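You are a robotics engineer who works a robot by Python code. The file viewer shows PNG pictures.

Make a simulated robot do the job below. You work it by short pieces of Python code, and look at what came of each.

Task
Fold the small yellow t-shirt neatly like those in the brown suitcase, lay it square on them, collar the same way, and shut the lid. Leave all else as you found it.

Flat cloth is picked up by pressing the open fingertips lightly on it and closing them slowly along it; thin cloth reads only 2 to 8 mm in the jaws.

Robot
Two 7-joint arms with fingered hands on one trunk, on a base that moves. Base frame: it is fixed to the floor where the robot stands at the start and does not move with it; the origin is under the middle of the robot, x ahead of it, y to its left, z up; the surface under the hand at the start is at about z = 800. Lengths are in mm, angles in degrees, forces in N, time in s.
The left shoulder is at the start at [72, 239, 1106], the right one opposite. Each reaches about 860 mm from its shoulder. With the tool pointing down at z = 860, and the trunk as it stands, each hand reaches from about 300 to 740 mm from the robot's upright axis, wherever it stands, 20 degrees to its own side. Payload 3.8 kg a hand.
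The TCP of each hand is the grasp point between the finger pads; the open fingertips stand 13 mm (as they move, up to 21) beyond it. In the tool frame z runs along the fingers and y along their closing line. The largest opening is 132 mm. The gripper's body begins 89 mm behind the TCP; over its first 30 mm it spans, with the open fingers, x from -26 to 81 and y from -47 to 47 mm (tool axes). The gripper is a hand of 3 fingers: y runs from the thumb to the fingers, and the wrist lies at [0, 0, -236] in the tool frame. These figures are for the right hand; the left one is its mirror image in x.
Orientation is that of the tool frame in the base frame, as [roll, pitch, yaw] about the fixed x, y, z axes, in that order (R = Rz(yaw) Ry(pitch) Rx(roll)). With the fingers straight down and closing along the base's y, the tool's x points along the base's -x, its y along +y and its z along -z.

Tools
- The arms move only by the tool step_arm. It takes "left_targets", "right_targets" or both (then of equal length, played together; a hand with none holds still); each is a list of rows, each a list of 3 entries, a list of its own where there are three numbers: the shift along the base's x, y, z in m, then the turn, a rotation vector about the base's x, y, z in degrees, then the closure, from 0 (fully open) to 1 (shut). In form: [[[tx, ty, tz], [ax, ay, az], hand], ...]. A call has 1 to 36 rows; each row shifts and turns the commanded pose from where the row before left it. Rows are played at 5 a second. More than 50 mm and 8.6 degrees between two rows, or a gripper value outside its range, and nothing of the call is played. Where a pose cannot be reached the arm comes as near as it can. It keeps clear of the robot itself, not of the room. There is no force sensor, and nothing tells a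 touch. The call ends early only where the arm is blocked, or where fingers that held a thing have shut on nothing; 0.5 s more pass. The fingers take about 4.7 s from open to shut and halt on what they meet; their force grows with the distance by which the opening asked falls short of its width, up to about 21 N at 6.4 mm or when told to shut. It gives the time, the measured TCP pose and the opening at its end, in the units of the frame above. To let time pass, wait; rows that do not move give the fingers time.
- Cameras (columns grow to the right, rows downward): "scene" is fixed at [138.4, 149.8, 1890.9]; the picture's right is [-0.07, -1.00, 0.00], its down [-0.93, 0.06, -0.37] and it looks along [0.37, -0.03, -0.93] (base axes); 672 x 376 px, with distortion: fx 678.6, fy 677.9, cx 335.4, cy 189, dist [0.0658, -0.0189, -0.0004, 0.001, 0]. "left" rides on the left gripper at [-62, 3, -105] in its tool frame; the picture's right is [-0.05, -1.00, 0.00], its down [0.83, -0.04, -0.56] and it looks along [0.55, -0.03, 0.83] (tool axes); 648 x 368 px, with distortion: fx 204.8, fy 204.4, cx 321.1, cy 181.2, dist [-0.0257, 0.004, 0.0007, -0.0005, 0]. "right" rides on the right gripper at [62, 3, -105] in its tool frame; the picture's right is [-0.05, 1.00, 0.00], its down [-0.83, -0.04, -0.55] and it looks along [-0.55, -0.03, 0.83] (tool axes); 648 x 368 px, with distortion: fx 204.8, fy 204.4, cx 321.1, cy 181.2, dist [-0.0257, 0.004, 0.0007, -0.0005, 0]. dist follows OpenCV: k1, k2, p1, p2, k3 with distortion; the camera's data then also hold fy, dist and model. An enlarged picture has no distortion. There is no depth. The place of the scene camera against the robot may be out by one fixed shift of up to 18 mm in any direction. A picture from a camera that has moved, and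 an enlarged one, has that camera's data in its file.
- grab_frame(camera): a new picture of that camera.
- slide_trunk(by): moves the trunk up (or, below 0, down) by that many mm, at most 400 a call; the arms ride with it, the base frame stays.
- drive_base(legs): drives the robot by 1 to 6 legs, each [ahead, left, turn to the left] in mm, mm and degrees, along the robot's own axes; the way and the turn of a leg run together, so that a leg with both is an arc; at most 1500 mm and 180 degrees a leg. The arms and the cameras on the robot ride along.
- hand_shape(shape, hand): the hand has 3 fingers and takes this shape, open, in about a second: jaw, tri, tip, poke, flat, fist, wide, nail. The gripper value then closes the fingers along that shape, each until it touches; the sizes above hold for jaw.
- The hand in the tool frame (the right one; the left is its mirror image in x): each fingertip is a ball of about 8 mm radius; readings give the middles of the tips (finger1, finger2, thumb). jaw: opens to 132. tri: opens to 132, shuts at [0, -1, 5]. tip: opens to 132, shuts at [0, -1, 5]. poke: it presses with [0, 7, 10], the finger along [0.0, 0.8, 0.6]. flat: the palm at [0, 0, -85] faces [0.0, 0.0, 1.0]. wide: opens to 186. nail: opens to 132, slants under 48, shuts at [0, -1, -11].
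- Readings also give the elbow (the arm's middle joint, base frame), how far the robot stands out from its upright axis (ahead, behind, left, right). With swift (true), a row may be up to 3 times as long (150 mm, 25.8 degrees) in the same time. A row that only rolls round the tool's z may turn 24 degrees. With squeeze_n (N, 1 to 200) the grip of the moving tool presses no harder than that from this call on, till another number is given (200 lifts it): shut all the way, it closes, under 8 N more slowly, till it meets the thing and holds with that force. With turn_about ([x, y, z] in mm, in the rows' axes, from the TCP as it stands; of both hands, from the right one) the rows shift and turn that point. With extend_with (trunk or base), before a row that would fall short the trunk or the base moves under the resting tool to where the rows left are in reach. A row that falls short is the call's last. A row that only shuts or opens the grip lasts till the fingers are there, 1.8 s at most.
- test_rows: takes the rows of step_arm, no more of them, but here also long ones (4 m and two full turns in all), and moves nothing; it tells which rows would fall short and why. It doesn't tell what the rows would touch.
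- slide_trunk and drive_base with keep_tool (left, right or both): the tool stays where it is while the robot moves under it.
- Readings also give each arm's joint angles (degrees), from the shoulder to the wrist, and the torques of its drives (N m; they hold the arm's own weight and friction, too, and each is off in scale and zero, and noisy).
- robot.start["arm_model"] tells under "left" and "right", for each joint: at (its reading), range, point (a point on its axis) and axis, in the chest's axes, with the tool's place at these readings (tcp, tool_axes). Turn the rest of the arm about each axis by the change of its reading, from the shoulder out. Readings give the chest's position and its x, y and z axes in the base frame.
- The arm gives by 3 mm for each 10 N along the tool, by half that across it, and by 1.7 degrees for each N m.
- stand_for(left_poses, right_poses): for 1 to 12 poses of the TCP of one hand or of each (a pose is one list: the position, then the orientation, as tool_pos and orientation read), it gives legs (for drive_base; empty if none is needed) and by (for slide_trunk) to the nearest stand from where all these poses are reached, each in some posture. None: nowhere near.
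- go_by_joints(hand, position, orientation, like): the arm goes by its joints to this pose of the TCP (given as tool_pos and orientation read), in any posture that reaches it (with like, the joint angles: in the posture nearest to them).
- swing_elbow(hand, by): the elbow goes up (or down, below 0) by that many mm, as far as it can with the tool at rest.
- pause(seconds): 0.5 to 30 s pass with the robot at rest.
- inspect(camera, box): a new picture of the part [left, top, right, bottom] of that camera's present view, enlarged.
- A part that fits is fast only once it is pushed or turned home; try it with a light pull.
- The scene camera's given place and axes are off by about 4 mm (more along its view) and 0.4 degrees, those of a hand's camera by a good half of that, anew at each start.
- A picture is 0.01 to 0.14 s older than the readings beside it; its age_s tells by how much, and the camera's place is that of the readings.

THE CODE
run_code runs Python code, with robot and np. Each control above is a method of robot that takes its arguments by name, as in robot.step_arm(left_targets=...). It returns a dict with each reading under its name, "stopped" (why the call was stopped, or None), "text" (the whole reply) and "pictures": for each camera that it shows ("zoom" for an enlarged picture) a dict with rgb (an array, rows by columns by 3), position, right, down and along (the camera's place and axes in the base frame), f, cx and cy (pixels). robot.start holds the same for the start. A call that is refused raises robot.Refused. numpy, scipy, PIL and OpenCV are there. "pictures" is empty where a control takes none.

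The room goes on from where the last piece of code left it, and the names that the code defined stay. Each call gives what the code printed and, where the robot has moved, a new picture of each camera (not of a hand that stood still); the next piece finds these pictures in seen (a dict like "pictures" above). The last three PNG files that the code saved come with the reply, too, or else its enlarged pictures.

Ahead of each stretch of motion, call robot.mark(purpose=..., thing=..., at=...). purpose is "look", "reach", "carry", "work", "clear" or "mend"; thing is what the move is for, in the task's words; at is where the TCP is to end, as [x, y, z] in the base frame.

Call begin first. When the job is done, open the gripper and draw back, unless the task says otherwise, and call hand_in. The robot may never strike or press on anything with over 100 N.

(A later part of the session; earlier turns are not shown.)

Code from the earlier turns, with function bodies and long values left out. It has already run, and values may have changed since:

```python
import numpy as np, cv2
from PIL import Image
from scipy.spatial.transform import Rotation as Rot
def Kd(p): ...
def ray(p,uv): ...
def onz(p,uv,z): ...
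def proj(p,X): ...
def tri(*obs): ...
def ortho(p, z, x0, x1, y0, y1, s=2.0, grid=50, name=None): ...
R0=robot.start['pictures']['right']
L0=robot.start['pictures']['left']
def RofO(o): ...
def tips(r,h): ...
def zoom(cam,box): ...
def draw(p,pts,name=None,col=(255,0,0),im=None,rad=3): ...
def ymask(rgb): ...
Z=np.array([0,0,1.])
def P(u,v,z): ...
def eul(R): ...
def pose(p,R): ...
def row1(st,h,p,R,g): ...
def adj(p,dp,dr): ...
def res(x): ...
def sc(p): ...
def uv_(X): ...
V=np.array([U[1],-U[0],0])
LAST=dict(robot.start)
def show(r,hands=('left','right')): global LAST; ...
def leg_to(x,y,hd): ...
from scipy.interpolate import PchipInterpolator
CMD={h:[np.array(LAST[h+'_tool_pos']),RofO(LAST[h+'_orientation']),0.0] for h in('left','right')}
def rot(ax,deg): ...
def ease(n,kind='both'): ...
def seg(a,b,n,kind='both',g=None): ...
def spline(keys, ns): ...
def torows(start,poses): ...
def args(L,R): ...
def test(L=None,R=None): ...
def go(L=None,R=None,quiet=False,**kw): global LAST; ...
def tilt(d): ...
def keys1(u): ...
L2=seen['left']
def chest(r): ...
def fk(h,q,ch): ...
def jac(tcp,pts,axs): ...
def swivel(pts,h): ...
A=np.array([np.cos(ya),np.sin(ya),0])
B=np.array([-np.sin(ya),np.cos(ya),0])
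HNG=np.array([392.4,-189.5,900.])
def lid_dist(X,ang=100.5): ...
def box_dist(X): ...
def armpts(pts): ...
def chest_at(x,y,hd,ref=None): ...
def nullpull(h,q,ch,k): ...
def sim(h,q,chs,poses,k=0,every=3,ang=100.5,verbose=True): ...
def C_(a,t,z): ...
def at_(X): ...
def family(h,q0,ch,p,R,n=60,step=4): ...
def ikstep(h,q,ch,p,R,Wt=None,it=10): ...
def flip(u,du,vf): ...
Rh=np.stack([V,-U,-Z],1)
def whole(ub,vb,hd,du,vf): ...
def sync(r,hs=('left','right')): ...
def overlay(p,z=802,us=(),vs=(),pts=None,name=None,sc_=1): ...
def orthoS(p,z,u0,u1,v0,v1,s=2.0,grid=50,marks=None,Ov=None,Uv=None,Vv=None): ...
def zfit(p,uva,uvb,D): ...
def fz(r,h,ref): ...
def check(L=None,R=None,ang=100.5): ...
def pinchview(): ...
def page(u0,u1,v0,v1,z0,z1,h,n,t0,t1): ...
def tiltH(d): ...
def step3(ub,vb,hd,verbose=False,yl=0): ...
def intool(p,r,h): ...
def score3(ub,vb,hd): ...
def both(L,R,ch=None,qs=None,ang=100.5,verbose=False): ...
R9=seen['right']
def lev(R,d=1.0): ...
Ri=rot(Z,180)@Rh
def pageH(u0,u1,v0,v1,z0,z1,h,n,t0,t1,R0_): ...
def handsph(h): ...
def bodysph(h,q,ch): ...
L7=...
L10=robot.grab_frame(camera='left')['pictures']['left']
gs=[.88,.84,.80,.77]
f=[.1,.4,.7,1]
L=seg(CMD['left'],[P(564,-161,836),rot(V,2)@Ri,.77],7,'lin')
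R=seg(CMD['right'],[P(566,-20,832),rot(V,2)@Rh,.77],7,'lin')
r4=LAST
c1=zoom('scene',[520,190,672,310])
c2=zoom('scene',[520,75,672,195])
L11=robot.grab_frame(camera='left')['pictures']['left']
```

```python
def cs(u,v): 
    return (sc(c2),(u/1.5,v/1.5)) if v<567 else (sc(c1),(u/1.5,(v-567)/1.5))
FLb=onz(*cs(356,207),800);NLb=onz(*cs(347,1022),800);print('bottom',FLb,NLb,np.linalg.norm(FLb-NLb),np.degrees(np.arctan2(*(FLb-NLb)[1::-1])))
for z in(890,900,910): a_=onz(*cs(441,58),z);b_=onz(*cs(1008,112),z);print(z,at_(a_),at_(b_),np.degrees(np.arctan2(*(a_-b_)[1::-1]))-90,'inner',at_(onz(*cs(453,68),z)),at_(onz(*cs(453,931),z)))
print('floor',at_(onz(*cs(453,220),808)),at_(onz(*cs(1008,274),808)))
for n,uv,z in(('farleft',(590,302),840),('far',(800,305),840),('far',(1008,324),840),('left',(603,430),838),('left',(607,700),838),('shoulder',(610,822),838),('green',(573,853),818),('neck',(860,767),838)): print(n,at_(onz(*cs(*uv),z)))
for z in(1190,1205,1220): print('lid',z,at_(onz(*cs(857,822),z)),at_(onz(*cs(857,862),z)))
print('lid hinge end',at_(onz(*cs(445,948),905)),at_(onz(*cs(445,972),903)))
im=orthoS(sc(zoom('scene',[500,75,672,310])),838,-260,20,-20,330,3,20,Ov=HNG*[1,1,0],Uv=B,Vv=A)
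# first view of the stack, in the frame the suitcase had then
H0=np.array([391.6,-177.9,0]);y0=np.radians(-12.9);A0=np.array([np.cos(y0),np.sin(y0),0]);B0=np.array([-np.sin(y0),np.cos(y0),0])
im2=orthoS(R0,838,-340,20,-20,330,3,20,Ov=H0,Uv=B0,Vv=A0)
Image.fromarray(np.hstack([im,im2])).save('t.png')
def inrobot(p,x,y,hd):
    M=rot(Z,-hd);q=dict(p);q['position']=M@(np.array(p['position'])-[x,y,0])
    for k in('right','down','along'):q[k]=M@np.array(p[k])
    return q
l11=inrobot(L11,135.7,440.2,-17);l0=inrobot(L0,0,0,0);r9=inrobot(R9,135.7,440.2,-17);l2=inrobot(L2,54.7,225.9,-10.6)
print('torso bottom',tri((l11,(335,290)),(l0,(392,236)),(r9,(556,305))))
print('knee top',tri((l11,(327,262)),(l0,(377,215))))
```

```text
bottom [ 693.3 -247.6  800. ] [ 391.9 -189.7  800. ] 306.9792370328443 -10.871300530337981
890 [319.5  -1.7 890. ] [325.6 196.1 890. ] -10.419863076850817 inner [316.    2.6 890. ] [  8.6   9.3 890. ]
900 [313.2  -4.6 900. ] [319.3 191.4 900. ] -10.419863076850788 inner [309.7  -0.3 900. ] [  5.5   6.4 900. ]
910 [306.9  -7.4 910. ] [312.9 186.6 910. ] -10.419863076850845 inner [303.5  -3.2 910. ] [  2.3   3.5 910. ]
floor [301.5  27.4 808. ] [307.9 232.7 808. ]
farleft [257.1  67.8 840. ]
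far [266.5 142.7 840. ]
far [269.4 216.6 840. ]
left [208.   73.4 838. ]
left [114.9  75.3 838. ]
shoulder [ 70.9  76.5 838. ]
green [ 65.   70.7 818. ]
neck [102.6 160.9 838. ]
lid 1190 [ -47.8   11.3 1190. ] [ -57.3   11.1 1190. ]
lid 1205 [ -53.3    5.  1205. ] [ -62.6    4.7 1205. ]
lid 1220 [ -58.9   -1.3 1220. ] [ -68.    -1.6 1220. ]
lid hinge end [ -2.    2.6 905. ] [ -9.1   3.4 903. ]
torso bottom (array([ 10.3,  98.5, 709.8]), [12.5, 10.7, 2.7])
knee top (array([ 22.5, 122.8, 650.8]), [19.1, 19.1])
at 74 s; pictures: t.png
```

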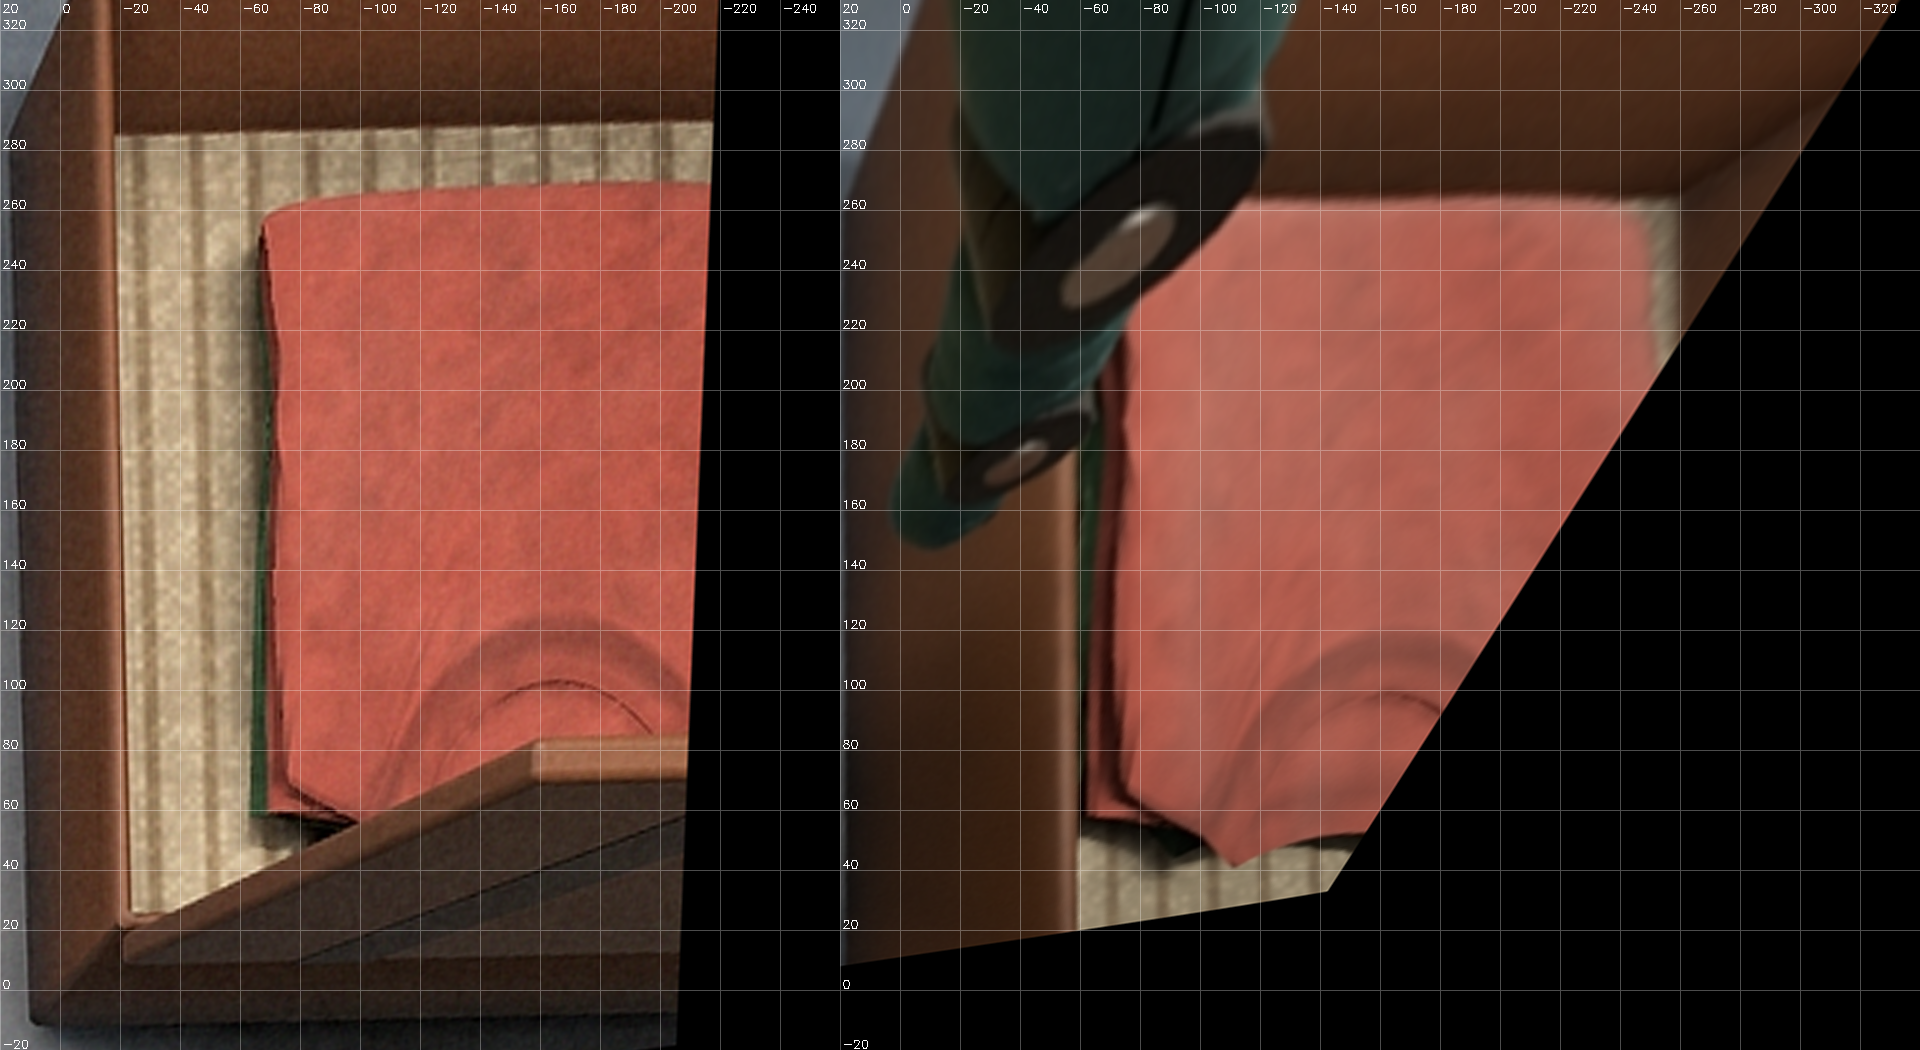

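```python
ya=np.radians(-10.6);A=np.array([np.cos(ya),np.sin(ya),0]);B=np.array([-np.sin(ya),np.cos(ya),0]);HNG=np.array([391,-189.,900.]);CW=324;CD=313
def lid_dist(X,ang=100.0):
    d=np.cos(np.radians(ang))*A+np.sin(np.radians(ang))*Z;n=np.cross(d,B)
    Y=np.atleast_2d(X)-(HNG-6*A);s=Y@d;t=-(Y@B);w=Y@n
    return np.sqrt(np.maximum(0,np.maximum(-s,s-CD))**2+np.maximum(0,np.maximum(-t,t-CW))**2+np.maximum(0,np.abs(w)-5)**2)
RcR=np.stack([-B,-A,-Z],1);RcL=np.stack([B,A,-Z],1)
def fw(d): return rot(B,-d)   # tool points away from the robot by d
print(fw(20)@RcR[:,2]@A, Rot.from_matrix(RcR@Rh.T).as_rotvec(degrees=True),Rot.from_matrix(RcL@Ri.T).as_rotvec(degrees=True))
def up(ch,dz): return ch[0]+[0,0,dz],ch[1]
base0=np.array([135.7,440.2]);hd0=-17
print(at_(np.r_[base0,0]))
def relpose(ahead,z,tl,bx,by,hd,sp=141):
    Rz=rot(Z,hd+10.6);a=Rz@A;b=Rz@B;c=np.array([bx,by,z])+ahead*a
    return [c+sp/2*b,Rz@fw(tl)@RcL,1],[c-sp/2*b,Rz@fw(tl)@RcR,1]
def pair(c,yaw,tl,sp=141):
    Rz=rot(Z,yaw);return [c+sp/2*(Rz@B),Rz@fw(tl)@RcL,1],[c-sp/2*(Rz@B),Rz@fw(tl)@RcR,1]
def pairpath(keys,ns,sp=141):
    # keys: (centre, yaw, tilt)
    T=np.r_[0,np.cumsum(ns)];pp=PchipInterpolator(T,np.array([np.r_[k[0],k[1],k[2]] for k in keys]));L=[];R=[]
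    for t in range(1,T[-1]+1):
        x=pp(t);l,r_=pair(x[:3],x[3],x[4],sp);L.append(l);R.append(r_)
    return L,R
import io,contextlib
def quiet(f,*a,**k):
    with contextlib.redirect_stdout(io.StringIO()): return f(*a,**k)
def carry(ahead,z,tl,dz,ab):
    ch=chest(r4);Rz=rot(Z,hd0+10.6);cend=np.r_[base0,z-dz]+ahead*(Rz@A)
    L,R=pairpath([(P(520,-90,816),90,0),(P(440,-90,950),90,5),(P(400,-90,1035),85,10),(cend,hd0+10.6,tl)],[6,5,14])
    q,o1=quiet(both,L,R,ch,{h:np.array(r4[h+'_joint angles']) for h in('left','right')})
    res=[]
    for t in np.linspace(-200,163,14):
        b=C_(ab,t,0);c_=up(chest_at(b[0],b[1],-10.6,r4),dz)
        res.append([(lid_dist(bodysph(h,q[h],c_)[0])-bodysph(h,q[h],c_)[1]).min() for h in('left','right')])
    res=np.array(res)
    print((ahead,z,tl,dz,ab),'lift margins',o1[:,1].min().round(),o1[:,4].min().round(),'hands',o1[:,6].min().round(),'err',o1[:,[2,5]].max().round(),'| pass L,R',res.min(0).round(),'sw',[round(swivel(fk(h,q[h],ch)[2],h)) for h in('left','right')],q['left'].round(),q['right'].round())
    return q
for c in((480,1140,15,0,-330),(480,1140,15,72,-330),(480,1200,15,72,-330),(450,1200,0,72,-330),(520,1200,25,72,-380),(480,1250,25,72,-360)): carry(*c)
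```

```text
0.34202014332566866 [ -0.   -0.  -90.1] [ -0.   -0.  -90.1]
[-366.7 -571.5    0. ]
(480, 1140, 15, 0, -330) lift margins -1.0 10.0 hands 15.0 err 0.0 | pass L,R [80. 46.] sw [93, 55] [ 127.   52.  -58.   98.  -81.  109. -103.] [ 160.   57. -105.   99.  -59.   80.   67.]
(480, 1140, 15, 72, -330) lift margins 3.0 15.0 hands 15.0 err 0.0 | pass L,R [91. 83.] sw [90, 54] [121.  54. -62. 107. -85. 102. -99.] [ 155.   57. -108.  107.  -65.   71.   73.]
(480, 1200, 15, 72, -330) lift margins -0.0 11.0 hands 15.0 err 0.0 | pass L,R [89. 93.] sw [92, 55] [ 126.   53.  -58.  100.  -81.  108. -102.] [ 159.   57. -106.  100.  -59.   79.   68.]
(450, 1200, 0, 72, -330) lift margins -0.0 13.0 hands 15.0 err 0.0 | pass L,R [78. 88.] sw [98, 55] [ 123.   49.  -54.   92.  -71.  115. -101.] [ 157.   54. -106.   93.  -46.   87.   61.]
(520, 1200, 25, 72, -380) lift margins -2.0 12.0 hands 15.0 err 0.0 | pass L,R [116. 117.] sw [88, 54] [ 128.   54.  -63.  102.  -90.  101. -104.] [ 158.   57. -107.  102.  -70.   73.   71.]
(480, 1250, 25, 72, -360) lift margins -4.0 6.0 hands 15.0 err 0.0 | pass L,R [112. 118.] sw [90, 55] [ 132.   54.  -58.  102.  -84.  108. -101.] [ 164.   59. -103.  103.  -65.   80.   71.]
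at 74 s; pictures: none, as the robot has not moved
```

```python
def wall_clear(h,p,R):
    c,rr=handsph(h);X=at_(p+c@R.T);out=1e9
    for x,r_ in zip(X,rr):
        dz=max(0,x[2]-900)
        for d in(x[0]-5,303-x[0],x[1]-5,319-x[1]): out=min(out,np.hypot(max(d,0),dz)-r_)
    return out
def layin(ab,dz,ahead=500,z=1140,tl=20):
    q=quiet(carry,ahead,z,tl,dz,ab);b=C_(ab,163,0);ch=up(chest_at(b[0],b[1],-10.6,r4),dz)
    keys=[(C_(ab+ahead,163,z),0,tl),(C_(258,163,1050),0,28),(C_(175,163,960),0,12),(C_(80,163,876),0,-10),(C_(45,163,872),0,-25),(C_(90,163,960),0,-10)]
    L,R=pairpath(keys,[7,8,8,5,5]);print(ab,dz,end=' ');q2,o=both(L,R,ch,q);print('    R lid by row',o[::3,3].round(),'L',o[::3,0].round(),'wall',round(min(wall_clear('left',*l[:2]) for l in L)),'Lq',q2['left'].round())
    return o
for ab,dz in((-300,0),(-330,0),(-366,0),(-300,72),(-330,72)): o=layin(ab,dz)
print(o[:,[1,4]].round().T)
L,R=pairpath([(P(520,-90,816),90,0),(P(440,-90,950),90,5),(P(400,-90,1035),85,10),(np.r_[base0,1140]+500*(rot(Z,-6.4)@A),-6.4,20)],[6,5,14])
q,o=both(L,R,chest(r4),verbose=True)
```

```text
-300 0 L lid 10 margin 12 err 0 | R lid 11 margin 12 err 0 | hands 14
    R lid by row [84. 79. 76. 75. 75. 75. 73. 41. 22. 11. 30.] L [73. 75. 77. 79. 80. 81. 73. 40. 21. 10. 29.] wall 3 Lq [115.  54. -73. 112. -68.  92. -96.]
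-330 0 L lid 10 margin 12 err 0 | R lid 11 margin 12 err 0 | hands 14
    R lid by row [100.  87.  81.  80.  81.  80.  74.  41.  22.  11.  30.] L [82. 82. 83. 85. 88. 90. 73. 40. 21. 10. 29.] wall 3 Lq [ 115.   53.  -74.  105.  -69.   93. -102.]
-366 0 L lid 10 margin 12 err 0 | R lid 11 margin 13 err 0 | hands 14
    R lid by row [115.  96.  84.  84.  80.  76.  74.  41.  22.  11.  30.] L [89. 87. 85. 89. 90. 84. 73. 40. 21. 10. 29.] wall 3 Lq [ 115.   51.  -75.   97.  -70.   95. -108.]
-300 72 L lid 10 margin 19 err 0 | R lid 11 margin 16 err 0 | hands 14
    R lid by row [98. 91. 83. 79. 76. 72. 67. 41. 22. 11. 30.] L [77. 76. 75. 75. 76. 77. 73. 40. 21. 10. 29.] wall 3 Lq [107.  52. -75. 113. -78.  88. -96.]
-330 72 L lid 10 margin 19 err 0 | R lid 11 margin 17 err 0 | hands 14
    R lid by row [116. 103.  94.  89.  86.  82.  74.  41.  22.  11.  30.] L [90. 86. 84. 84. 86. 87. 73. 40. 21. 10. 29.] wall 3 Lq [ 107.   51.  -75.  107.  -78.   89. -101.]
[[19. 22. 24. 26. 28. 30. 31. 31. 32. 32. 31. 31. 31. 31. 31. 31. 31. 32. 32. 32. 32. 32. 32. 31. 30. 29. 28. 28. 28. 28. 27. 27. 26.]
 [17. 20. 22. 24. 26. 27. 29. 30. 31. 32. 33. 34. 35. 36. 36. 36. 36. 35. 35. 36. 36. 36. 37. 38. 40. 42. 42. 42. 43. 42. 41. 39. 37.]]
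0 [582.  14.   0. 325.  37.   0.  15.] (np.int64(0), np.int64(2)) [ 86.  55. -62. 130. -99.  96.   9.] [ 125.   14. -102.   64.  -66.   69.  -26.]
1 [567.  15.   0. 312.  41.   0.  15.] (np.int64(0), np.int64(2)) [ 91.  52. -61. 129. -95.  99.  11.] [ 127.   18. -101.   69.  -66.   69.  -26.]
2 [552.  14.   0. 299.  41.   0.  15.] (np.int64(0), np.int64(2)) [ 95.  50. -61. 127. -91. 101.  13.] [ 129.   22. -100.   72.  -65.   70.  -26.]
3 [538.  13.   0. 286.  40.   0.  15.] (np.int64(0), np.int64(2)) [ 99.  47. -61. 124. -88. 102.  15.] [130.  26. -99.  75. -64.  71. -27.]
4 [525.  11.   0. 273.  39.   0.  15.] (np.int64(0), np.int64(2)) [103.  45. -60. 122. -85. 104.  16.] [131.  29. -98.  77. -63.  72. -27.]
5 [514.  10.   0. 261.  38.   0.  15.] (np.int64(0), np.int64(2)) [106.  43. -60. 119. -82. 105.  16.] [132.  32. -97.  79. -62.  73. -28.]
6 [503.   9.   0. 250.  36.   0.  15.] (np.int64(0), np.int64(2)) [110.  42. -60. 116. -79. 106.  16.] [134.  35. -96.  80. -61.  74. -29.]
7 [494.   7.   0. 237.  36.   0.  15.] (np.int64(0), np.int64(2)) [113.  40. -61. 114. -77. 108.  16.] [134.  37. -96.  81. -60.  75. -29.]
8 [485.   6.   0. 226.  35.   0.  15.] (np.int64(0), np.int64(2)) [116.  39. -61. 111. -75. 109.  15.] [135.  40. -95.  82. -59.  76. -29.]
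9 [477.   5.   0. 217.  34.   0.  15.] (np.int64(0), np.int64(2)) [119.  38. -61. 108. -73. 110.  13.] [136.  42. -94.  82. -58.  77. -29.]
10 [471.   4.   0. 210.  33.   0.  15.] (np.int64(0), np.int64(2)) [121.  37. -62. 106. -71. 111.  11.] [137.  44. -94.  83. -57.  77. -28.]
11 [468.   3.   0. 204.  32.   0.  15.] (np.int64(0), np.int64(2)) [123.  37. -62. 105. -70. 112.   8.] [138.  45. -93.  83. -56.  77. -27.]
12 [466.   2.   0. 198.  32.   0.  15.] (np.int64(0), np.int64(2)) [125.  37. -62. 103. -69. 113.   5.] [138.  47. -93.  83. -56.  78. -25.]
13 [466.   1.   0. 192.  31.   0.  15.] (np.int64(0), np.int64(2)) [127.  37. -63. 102. -69. 114.   1.] [139.  48. -93.  84. -55.  78. -22.]
14 [468.   0.   0. 187.  30.   0.  15.] (np.int64(0), np.int64(2)) [128.  37. -63. 102. -69. 115.  -4.] [140.  50. -94.  85. -55.  77. -18.]
15 [472.  -1.   0. 182.  29.   0.  15.] (np.int64(0), np.int64(2)) [129.  38. -63. 101. -69. 116. -10.] [141.  52. -94.  86. -55.  77. -14.]
16 [477.  -1.   0. 178.  27.   0.  15.] (np.int64(0), np.int64(2)) [130.  38. -63. 101. -70. 116. -17.] [143.  54. -95.  87. -55.  76.  -8.]
17 [485.  -2.   0. 175.  26.   0.  15.] (np.int64(0), np.int64(2)) [131.  40. -63. 101. -71. 117. -25.] [144.  56. -96.  89. -56.  76.  -2.]
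18 [494.  -2.   0. 173.  24.   0.  15.] (np.int64(0), np.int64(2)) [132.  41. -63. 101. -73. 117. -34.] [146.  57. -97.  90. -57.  75.   6.]
19 [496.  -2.   0. 174.  22.   0.  15.] (np.int64(0), np.int64(2)) [132.  43. -62. 101. -74. 117. -43.] [148.  59. -98.  92. -58.  75.  14.]
20 [499.  -1.   0. 177.  20.   0.  15.] (np.int64(0), np.int64(2)) [132.  45. -62. 102. -77. 116. -54.] [150.  59. -99.  94. -59.  74.  23.]
21 [503.   1.   0. 183.  17.   0.  15.] (np.int64(0), np.int64(2)) [131.  47. -62. 102. -79. 114. -65.] [ 153.   60. -101.   96.  -61.   74.   34.]
22 [509.   3.   0. 192.  15.   0.  15.] (np.int64(0), np.int64(2)) [131.  49. -61. 102. -81. 112. -77.] [ 155.   60. -103.   98.  -62.   75.   44.]
23 [517.   6.   0. 203.  13.   0.  15.] (np.int64(0), np.int64(2)) [129.  51. -61. 101. -83. 109. -90.] [ 157.   59. -104.   99.  -63.   76.   56.]
24 [526.   9.   0. 218.  11.   0.  15.] (np.int64(0), np.int64(2)) [ 128.   53.  -60.   99.  -85.  106. -104.] [ 159.   57. -106.   99.  -64.   78.   68.]
L lid 466 margin -1 err 0 | R lid 173 margin 10 err 0 | hands 14
at 74 s; pictures: none, as the robot has not moved
```

```python
robot.mark(purpose='reach',thing='small yellow t-shirt',at=[float(x) for x in P(536,-19,817)])
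g=.66
L=spline([CMD['left'],[P(552,-160,844),rot(V,-2)@Ri,g],[P(539,-160,838),rot(V,-5)@Ri,g]],[2,3])
R=spline([CMD['right'],[P(552,-19,840),rot(V,-2)@Rh,g],[P(538,-19,834),rot(V,-7)@Rh,g]],[2,3])
q,o=both(L,R)
if check(L,R):
    r=go(L,R)
    for h in('left','right'): print(h,uv_(tips(r,h)))
    L12=robot.grab_frame(camera='left')['pictures']['left'];R12=robot.grab_frame(camera='right')['pictures']['right']
    Image.fromarray(np.hstack([orthoS(L12,816,440,600,-220,-70,4,20,uv_(tips(r,'left'))),orthoS(R12,810,440,600,-110,40,4,20,uv_(tips(r,'right')))])).save('t2.png');pinchview()
```

```text
L lid 621 margin 8 err 0 | R lid 354 margin 22 err 0 | hands 12
left lid 697 margin 8 err 0 q end [ 81.  66. -59. 135. -99.  87.   3.]
right lid 407 margin 22 err 0 q end [ 125.   -1. -103.   44.  -65.   79.  -30.]
left_targets 5 max step 8.5 2.0
right_targets 5 max step 9.4 2.0
every row is in reach
left fingertips at the last pose, as now bent (base frame): [[535.0, 496.0, 831.0], [512.0, 500.0, 831.0], [515.0, 452.0, 836.0]]
right fingertips at the last pose, as now bent (base frame): [[666.0, 424.0, 831.0], [643.0, 428.0, 831.0], [663.0, 472.0, 827.0]]
t 75.7 stopped None base [135.7, 440.2, -17.0] chest [165.1, 431.7, 1110.7] trunk [-408.0, 73.0]
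left [519.9, 475.7, 837.7] [-174.7, 0.0, 169.5] uv [ 539.1 -159.4  837.7] w 44.2 tips [[-12.2, 29.9, 4.9], [12.5, 29.5, 4.6], [0.7, -30.9, 4.0]]
   q [79.6, 66.0, -57.6, 135.2, -98.9, 88.1, 2.1] tq [9.76, 5.18, 5.46, 0.91, -0.2, -0.16, -0.06] elbow [560.1, 793.9, 1060.0]
right [658.8, 449.1, 833.1] [173.1, -0.4, -10.4] uv [538.3 -17.9 833.1] w 44.6 tips [[12.5, 29.9, 5.0], [-12.0, 29.9, 5.3], [-1.0, -31.4, 3.7]]
   q [125.4, -0.7, -103.2, 44.6, -65.9, 78.5, -29.8] tq [16.18, 6.27, 2.91, -3.84, -0.17, 0.01, -0.1] elbow [452.8, 277.0, 1142.8]
left err [ 0.6 -0.  -0.3] [-0.3  0.1  0. ]
right err [ 1.1  0.1 -0.9] [ 0.  -0.4  0.1]
left [[ 568.4 -147.2  830.1]
 [ 568.1 -171.9  830.4]
 [ 508.  -160.1  836.6]]
right [[508.   -5.4 831.8]
 [507.9 -29.9 831.3]
 [569.  -19.  825.6]]
at 76 s; pictures: scene, right, left, t2.png, t.png
```

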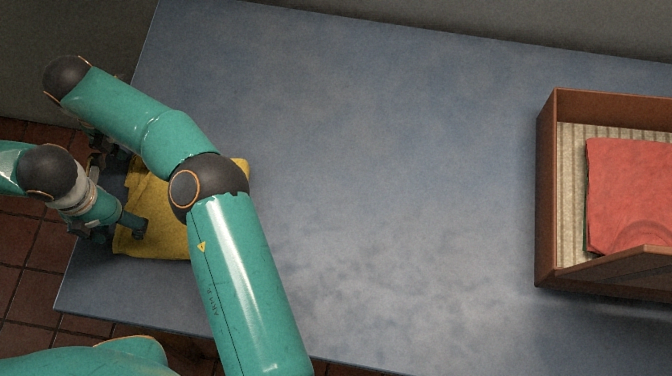

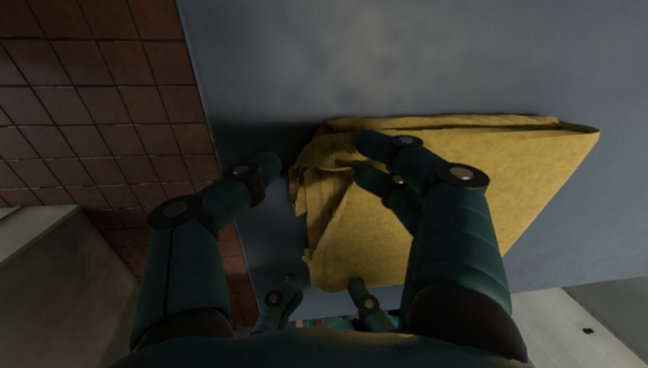

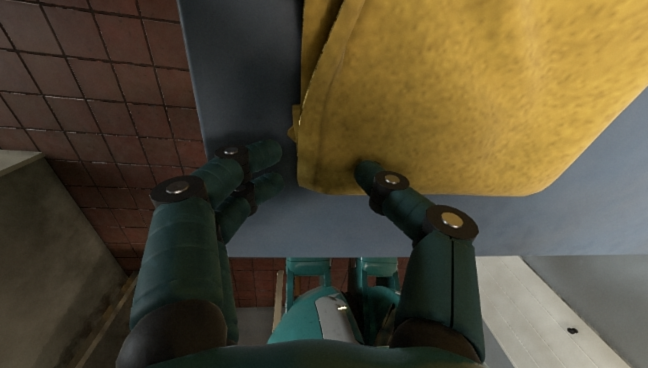

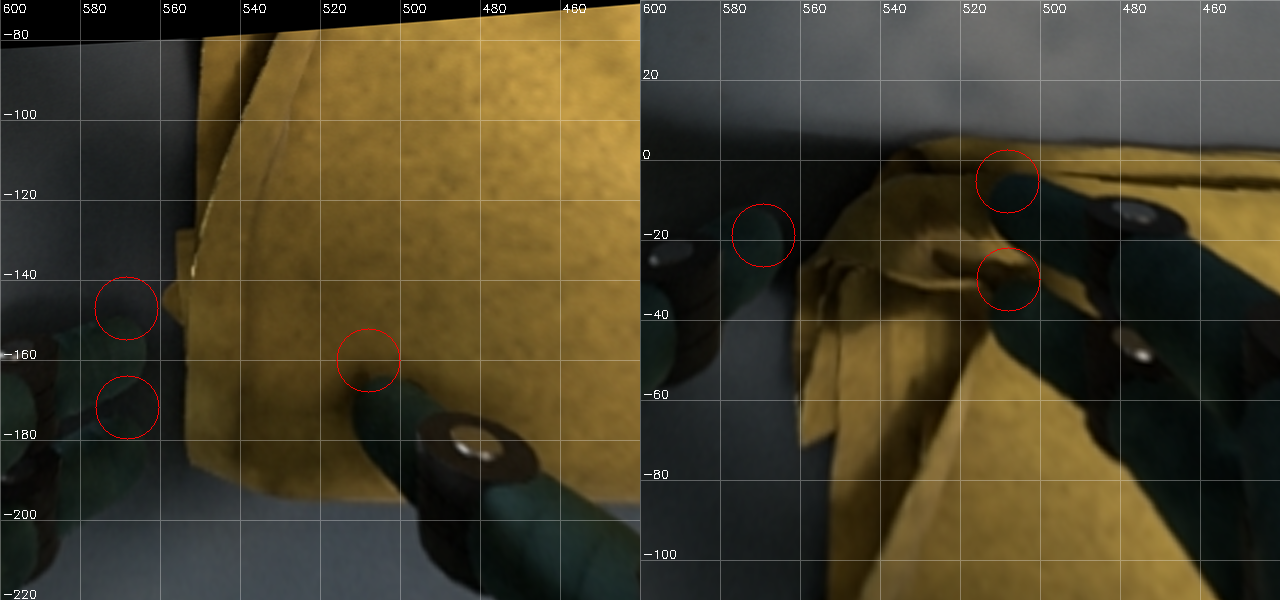

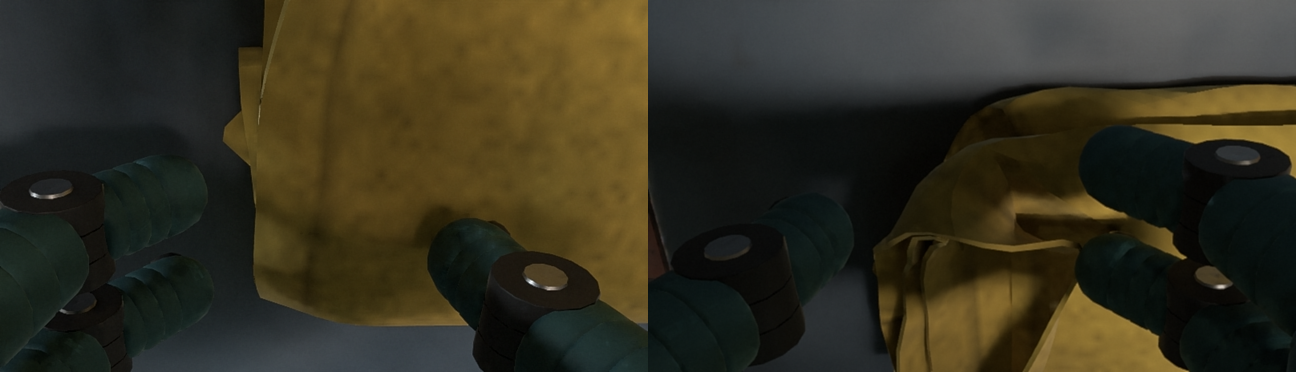

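```python
zr=zoom('right',[285,125,425,235]);zr2=zoom('right',[270,160,430,310]);zs=zoom('scene',[100,140,200,215])
Image.fromarray(np.vstack([np.hstack([zr['rgb'],zr2['rgb']])])).save('t.png');Image.fromarray(cv2.resize(zs['rgb'],None,fx=1.5,fy=1.5)).save('t2.png')
im=cv2.resize(zr['rgb'],None,fx=2,fy=2);Image.fromarray((255*(im/255.)**0.6).astype(np.uint8)).save('t3.png')
```

```text
at 76 s; pictures: t.png, t2.png, t3.png
```

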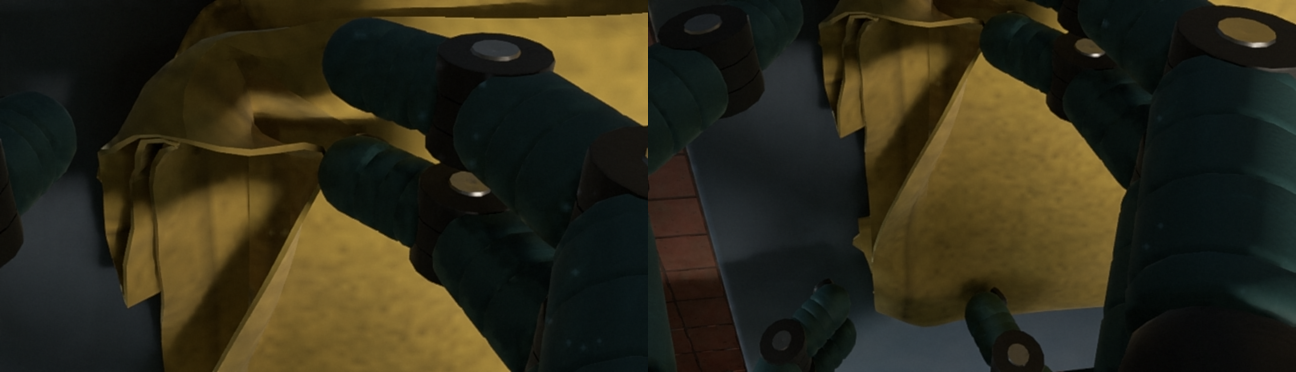

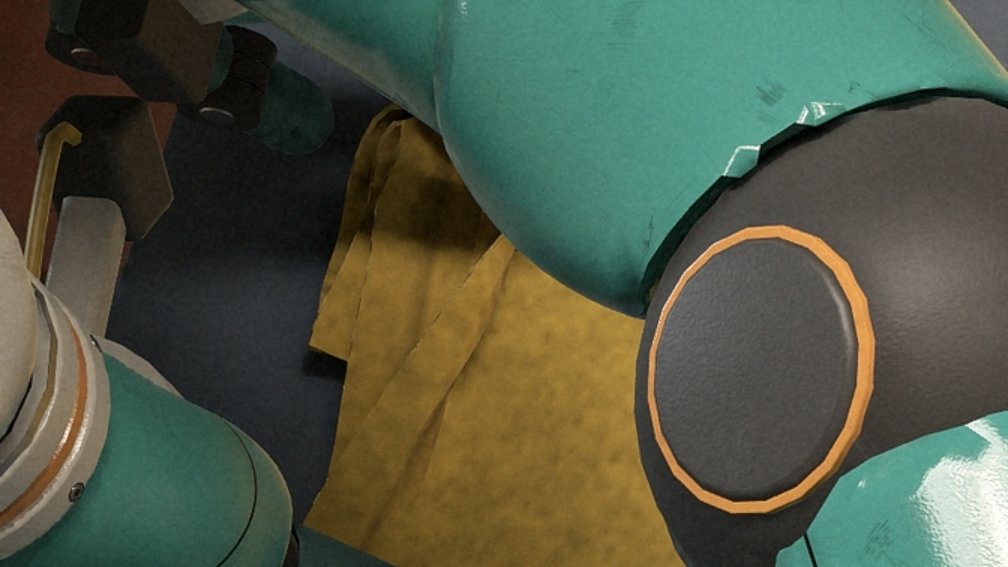

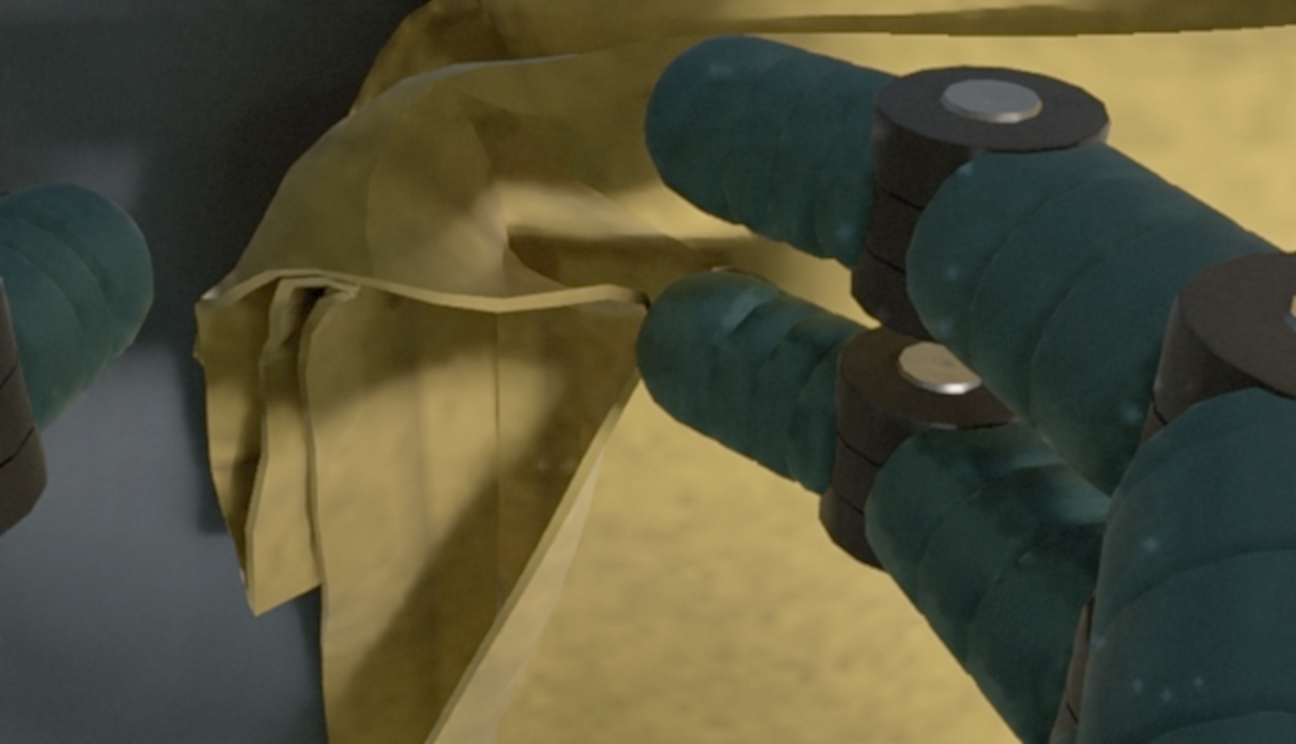

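```python
robot.mark(purpose='mend',thing='small yellow t-shirt',at=[float(x) for x in P(580,-19,834)])
R=seg(CMD['right'],[P(580,-19,834),rot(V,2)@Rh,.66],5)
q,o=both(None,R)
if check(None,R) and o[:,6].min()>6:
    r=go(None,R);print(uv_(tips(r,'right')))
    zr=zoom('right',[300,125,460,260]);im=cv2.resize(zr['rgb'],None,fx=2,fy=2);Image.fromarray((255*(im/255.)**0.6).astype(np.uint8)).save('t3.png')
    zs=zoom('scene',[100,140,200,215]);Image.fromarray((255*(cv2.resize(zs['rgb'],None,fx=1.5,fy=1.5)/255.)**0.6).astype(np.uint8)).save('t2.png')
```

```text
L lid 622 margin 8 err 0 | R lid 359 margin 21 err 0 | hands 12
right lid 411 margin 21 err 0 q end [ 124.   -2. -100.   42.  -65.   73.  -31.]
right_targets 5 max step 10.4 2.2
every row is in reach
right fingertips at the last pose, as now bent (base frame): [[673.0, 459.0, 827.0], [649.0, 463.0, 827.0], [672.0, 521.0, 831.0]]
t 77.2 stopped None base [135.7, 440.2, -17.0] chest [165.0, 431.7, 1110.7] trunk [-408.0, 73.0]
right [666.0, 490.2, 833.1] [-178.1, -0.1, -10.5] uv [580.  -18.4 833.1] w 44.6 tips [[12.5, 29.9, 5.0], [-12.0, 29.9, 5.3], [-1.0, -31.4, 3.7]]
   q [123.8, -2.0, -99.5, 41.8, -64.9, 73.5, -31.2] tq [16.2, 6.35, 3.09, -3.52, -0.07, -0.03, -0.08] elbow [451.9, 282.1, 1134.0]
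right err [ 0.6 -0.1 -0.9] [-0.1 -0.1  0. ]
[[550.3  -5.8 827.1]
 [550.3 -30.3 826.8]
 [611.5 -19.4 830.4]]
at 77 s; pictures: scene, right, t3.png, t2.png
```

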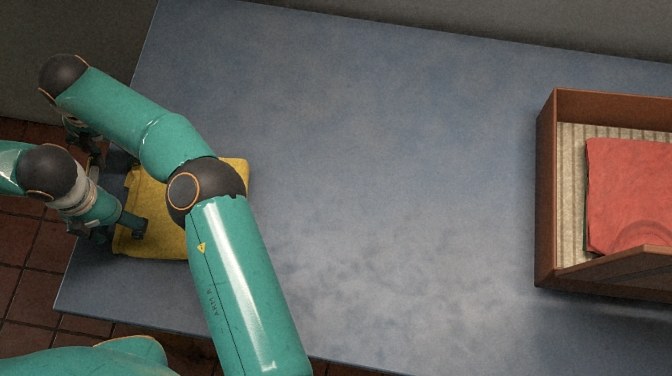

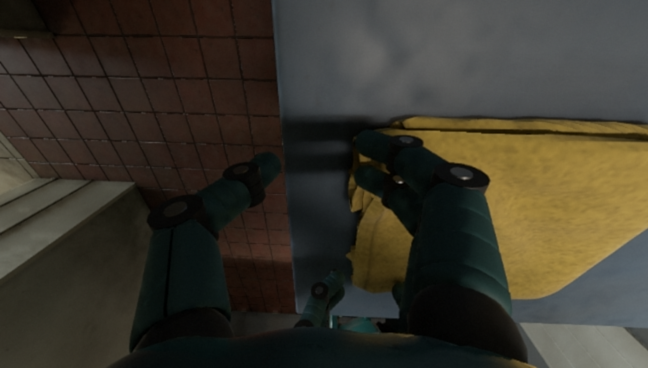

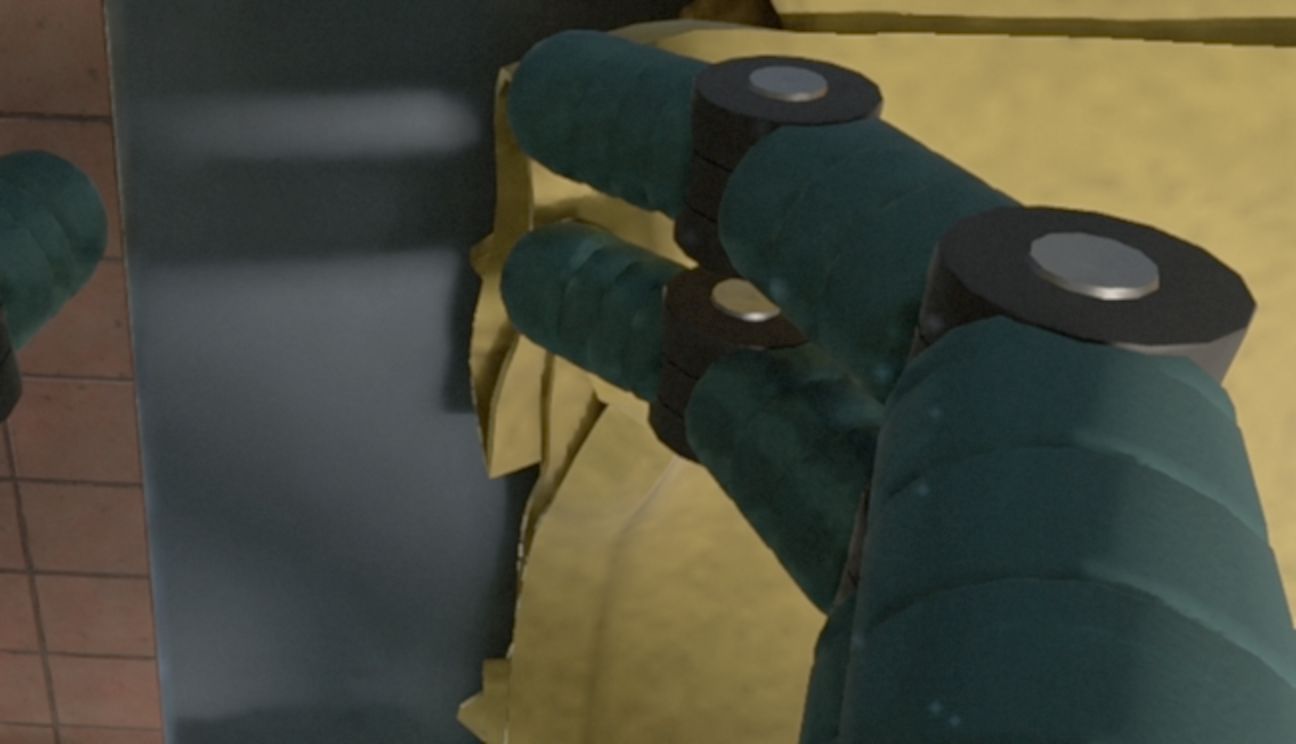

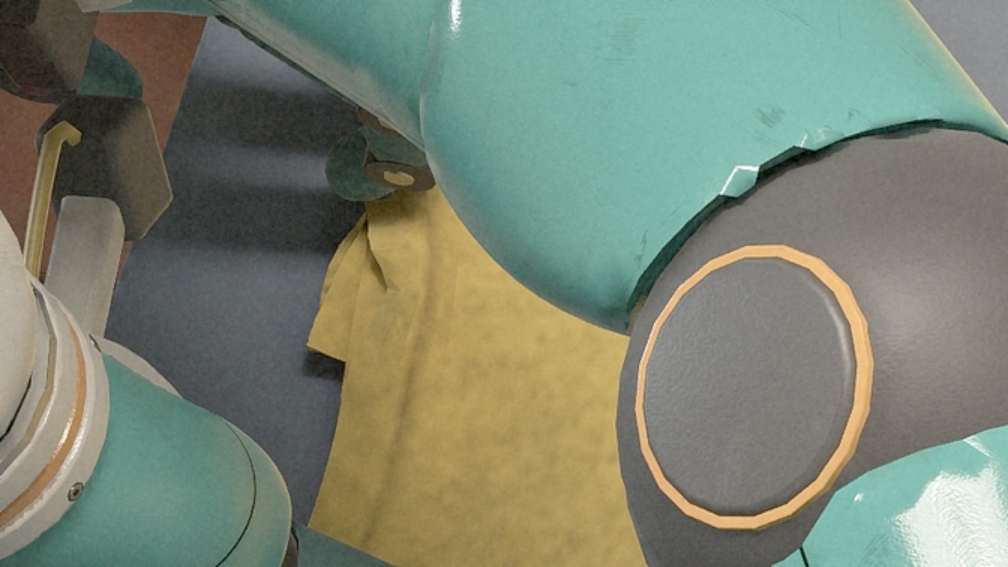

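```python
R=spline([CMD['right'],[P(594,-17,835),rot(V,6)@Rh,.66],[P(594,-17,856),rot(V,4)@Rh,.66]],[2,3])
q,o=both(None,R)
if check(None,R) and o[:,6].min()>6:
    r=go(None,R);print(uv_(tips(r,'right')))
    zr=zoom('right',[300,115,460,250]);im=cv2.resize(zr['rgb'],None,fx=2,fy=2);Image.fromarray((255*(im/255.)**0.6).astype(np.uint8)).save('t3.png')
    zs=zoom('scene',[100,140,200,215]);Image.fromarray((255*(cv2.resize(zs['rgb'],None,fx=1.5,fy=1.5)/255.)**0.6).astype(np.uint8)).save('t2.png')
```

```text
L lid 622 margin 8 err 0 | R lid 359 margin 20 err 0 | hands 23
right lid 411 margin 20 err 0 q end [125.  -3. -97.  40. -64.  74. -32.]
right_targets 5 max step 10.1 2.0
every row is in reach
right fingertips at the last pose, as now bent (base frame): [[677.0, 472.0, 848.0], [654.0, 477.0, 848.0], [677.0, 534.0, 854.0]]
t 78.6 stopped None base [135.7, 440.1, -17.0] chest [165.0, 431.6, 1110.7] trunk [-408.0, 73.0]
right [670.2, 504.2, 855.2] [-175.9, -0.1, -10.5] uv [594.5 -16.8 855.2] w 44.6 tips [[12.5, 29.9, 5.0], [-12.0, 29.9, 5.3], [-1.0, -31.4, 3.7]]
   q [125.3, -2.5, -97.3, 39.8, -63.9, 74.3, -32.1] tq [16.0, 6.31, 2.85, -3.53, -0.03, -0.03, -0.08] elbow [450.2, 288.0, 1141.8]
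right err [ 0.3  0.5 -0.8] [ 0.1 -0.1  0. ]
[[565.1  -4.3 848.1]
 [565.1 -28.8 847.8]
 [626.1 -17.8 853.8]]
at 79 s; pictures: scene, right, t3.png, t2.png
```

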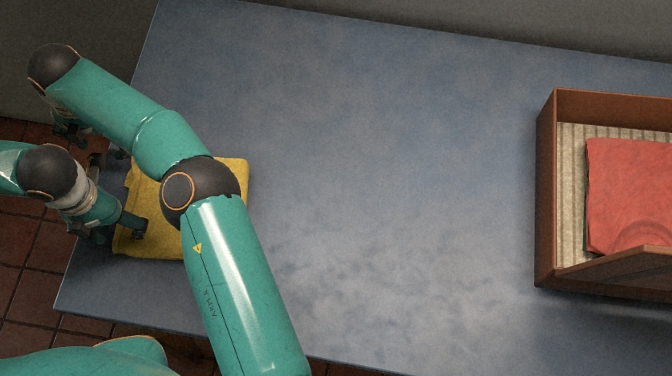

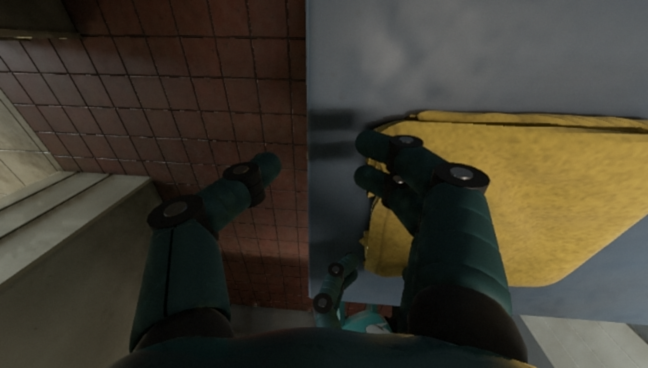

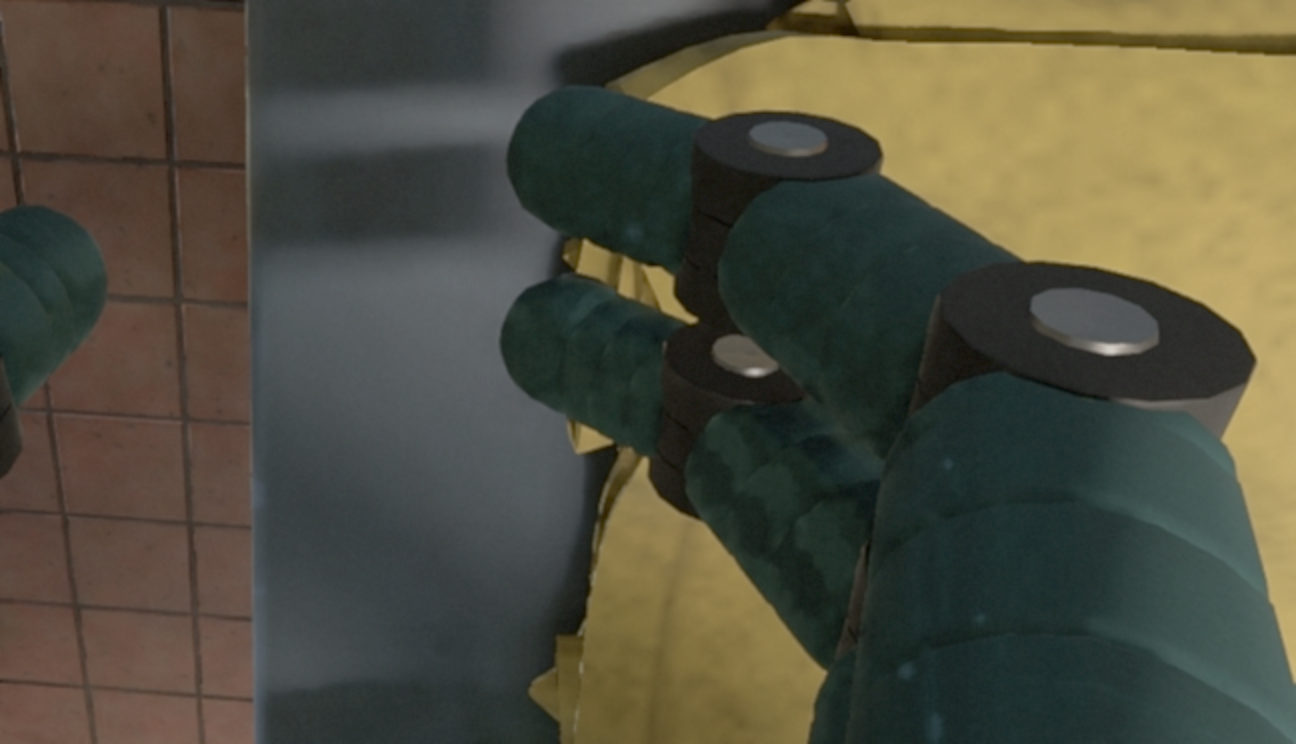

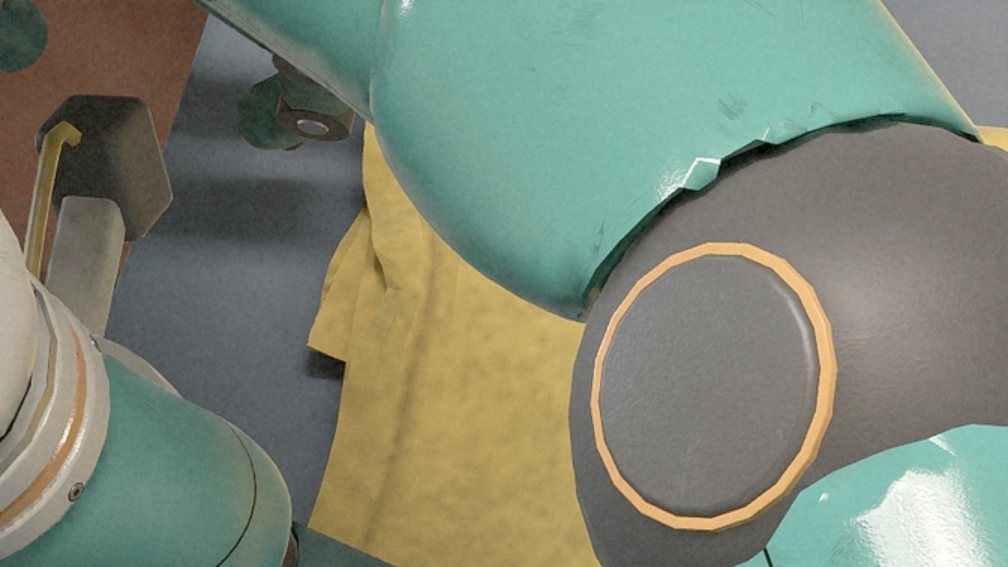

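```python
robot.mark(purpose='reach',thing='small yellow t-shirt',at=[float(x) for x in P(536,-19,815)])
g=.66
R=spline([CMD['right'],[P(541,-19,852),rot(V,-5)@Rh,g],[P(536,-19,834),rot(V,-7)@Rh,g],[P(536,-19,813),rot(V,-7)@Rh,g]],[4,2,4])
L=[list(CMD['left']) for _ in range(6)]+seg(CMD['left'],[P(538,-160,818),rot(V,-5)@Ri,g],4,'out')
q,o=both(L,R)
if check(L,R) and o[:,6].min()>6:
    r=go(L,R)
    for h in('left','right'): print(h,uv_(tips(r,h)))
    def pinchview(box=[220,90,420,210]):
        im=np.hstack([zoom('left',box)['rgb'],zoom('right',box)['rgb']]);Image.fromarray((255*(im/255.)**0.7).astype(np.uint8)).save('t.png')
    pinchview()
```

```text
L lid 621 margin 8 err 0 | R lid 354 margin 21 err 0 | hands 12
left lid 697 margin 9 err 0 q end [  79.   65.  -61.  135. -102.   86.    2.]
right lid 407 margin 21 err 0 q end [ 123.   -2. -104.   44.  -67.   78.  -30.]
left_targets 10 max step 6.9 0.0
right_targets 10 max step 19.1 2.3
every row is in reach
left fingertips at the last pose, as now bent (base frame): [[537.0, 502.0, 810.0], [513.0, 506.0, 810.0], [514.0, 444.0, 817.0]]
right fingertips at the last pose, as now bent (base frame): [[665.0, 415.0, 811.0], [641.0, 419.0, 811.0], [664.0, 477.0, 805.0]]
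t 81.1 stopped None base [135.7, 440.2, -17.0] chest [164.5, 431.9, 1109.3] trunk [-408.0, 73.0]
left [518.9, 475.2, 820.0] [-174.4, 0.0, 169.5] uv [ 538.4 -160.3  820. ] w 44.9 tips [[-12.2, 29.9, 4.9], [12.5, 29.5, 4.6], [0.7, -30.9, 4.0]]
   q [77.6, 65.4, -58.8, 134.7, -101.9, 86.8, 1.6] tq [8.87, 4.43, 4.03, 0.32, -0.18, 0.07, -0.12] elbow [557.9, 795.1, 1048.9]
right [658.9, 447.2, 817.2] [173.0, -0.2, -10.5] uv [536.4 -17.5 817.2] w 45.5 tips [[12.0, 31.6, 5.5], [-11.2, 30.9, 3.8], [-1.0, -31.4, 3.7]]
   q [124.5, -1.7, -105.5, 43.3, -64.7, 77.1, -30.5] tq [12.49, 5.17, 1.03, -2.3, -0.12, -0.36, -0.03] elbow [453.0, 280.0, 1134.0]
left err [-0.2  0.5  2. ] [-0.6  0.1  0. ]
right err [1.6 0.2 4.2] [-0.  -0.2  0. ]
left [[ 567.7 -148.1  812.2]
 [ 567.3 -172.8  812.5]
 [ 507.3 -161.   819. ]]
right [[504.4  -5.5 815.6]
 [505.3 -28.7 817.2]
 [567.2 -18.5 809.7]]
at 81 s; pictures: scene, right, left, t.png
```

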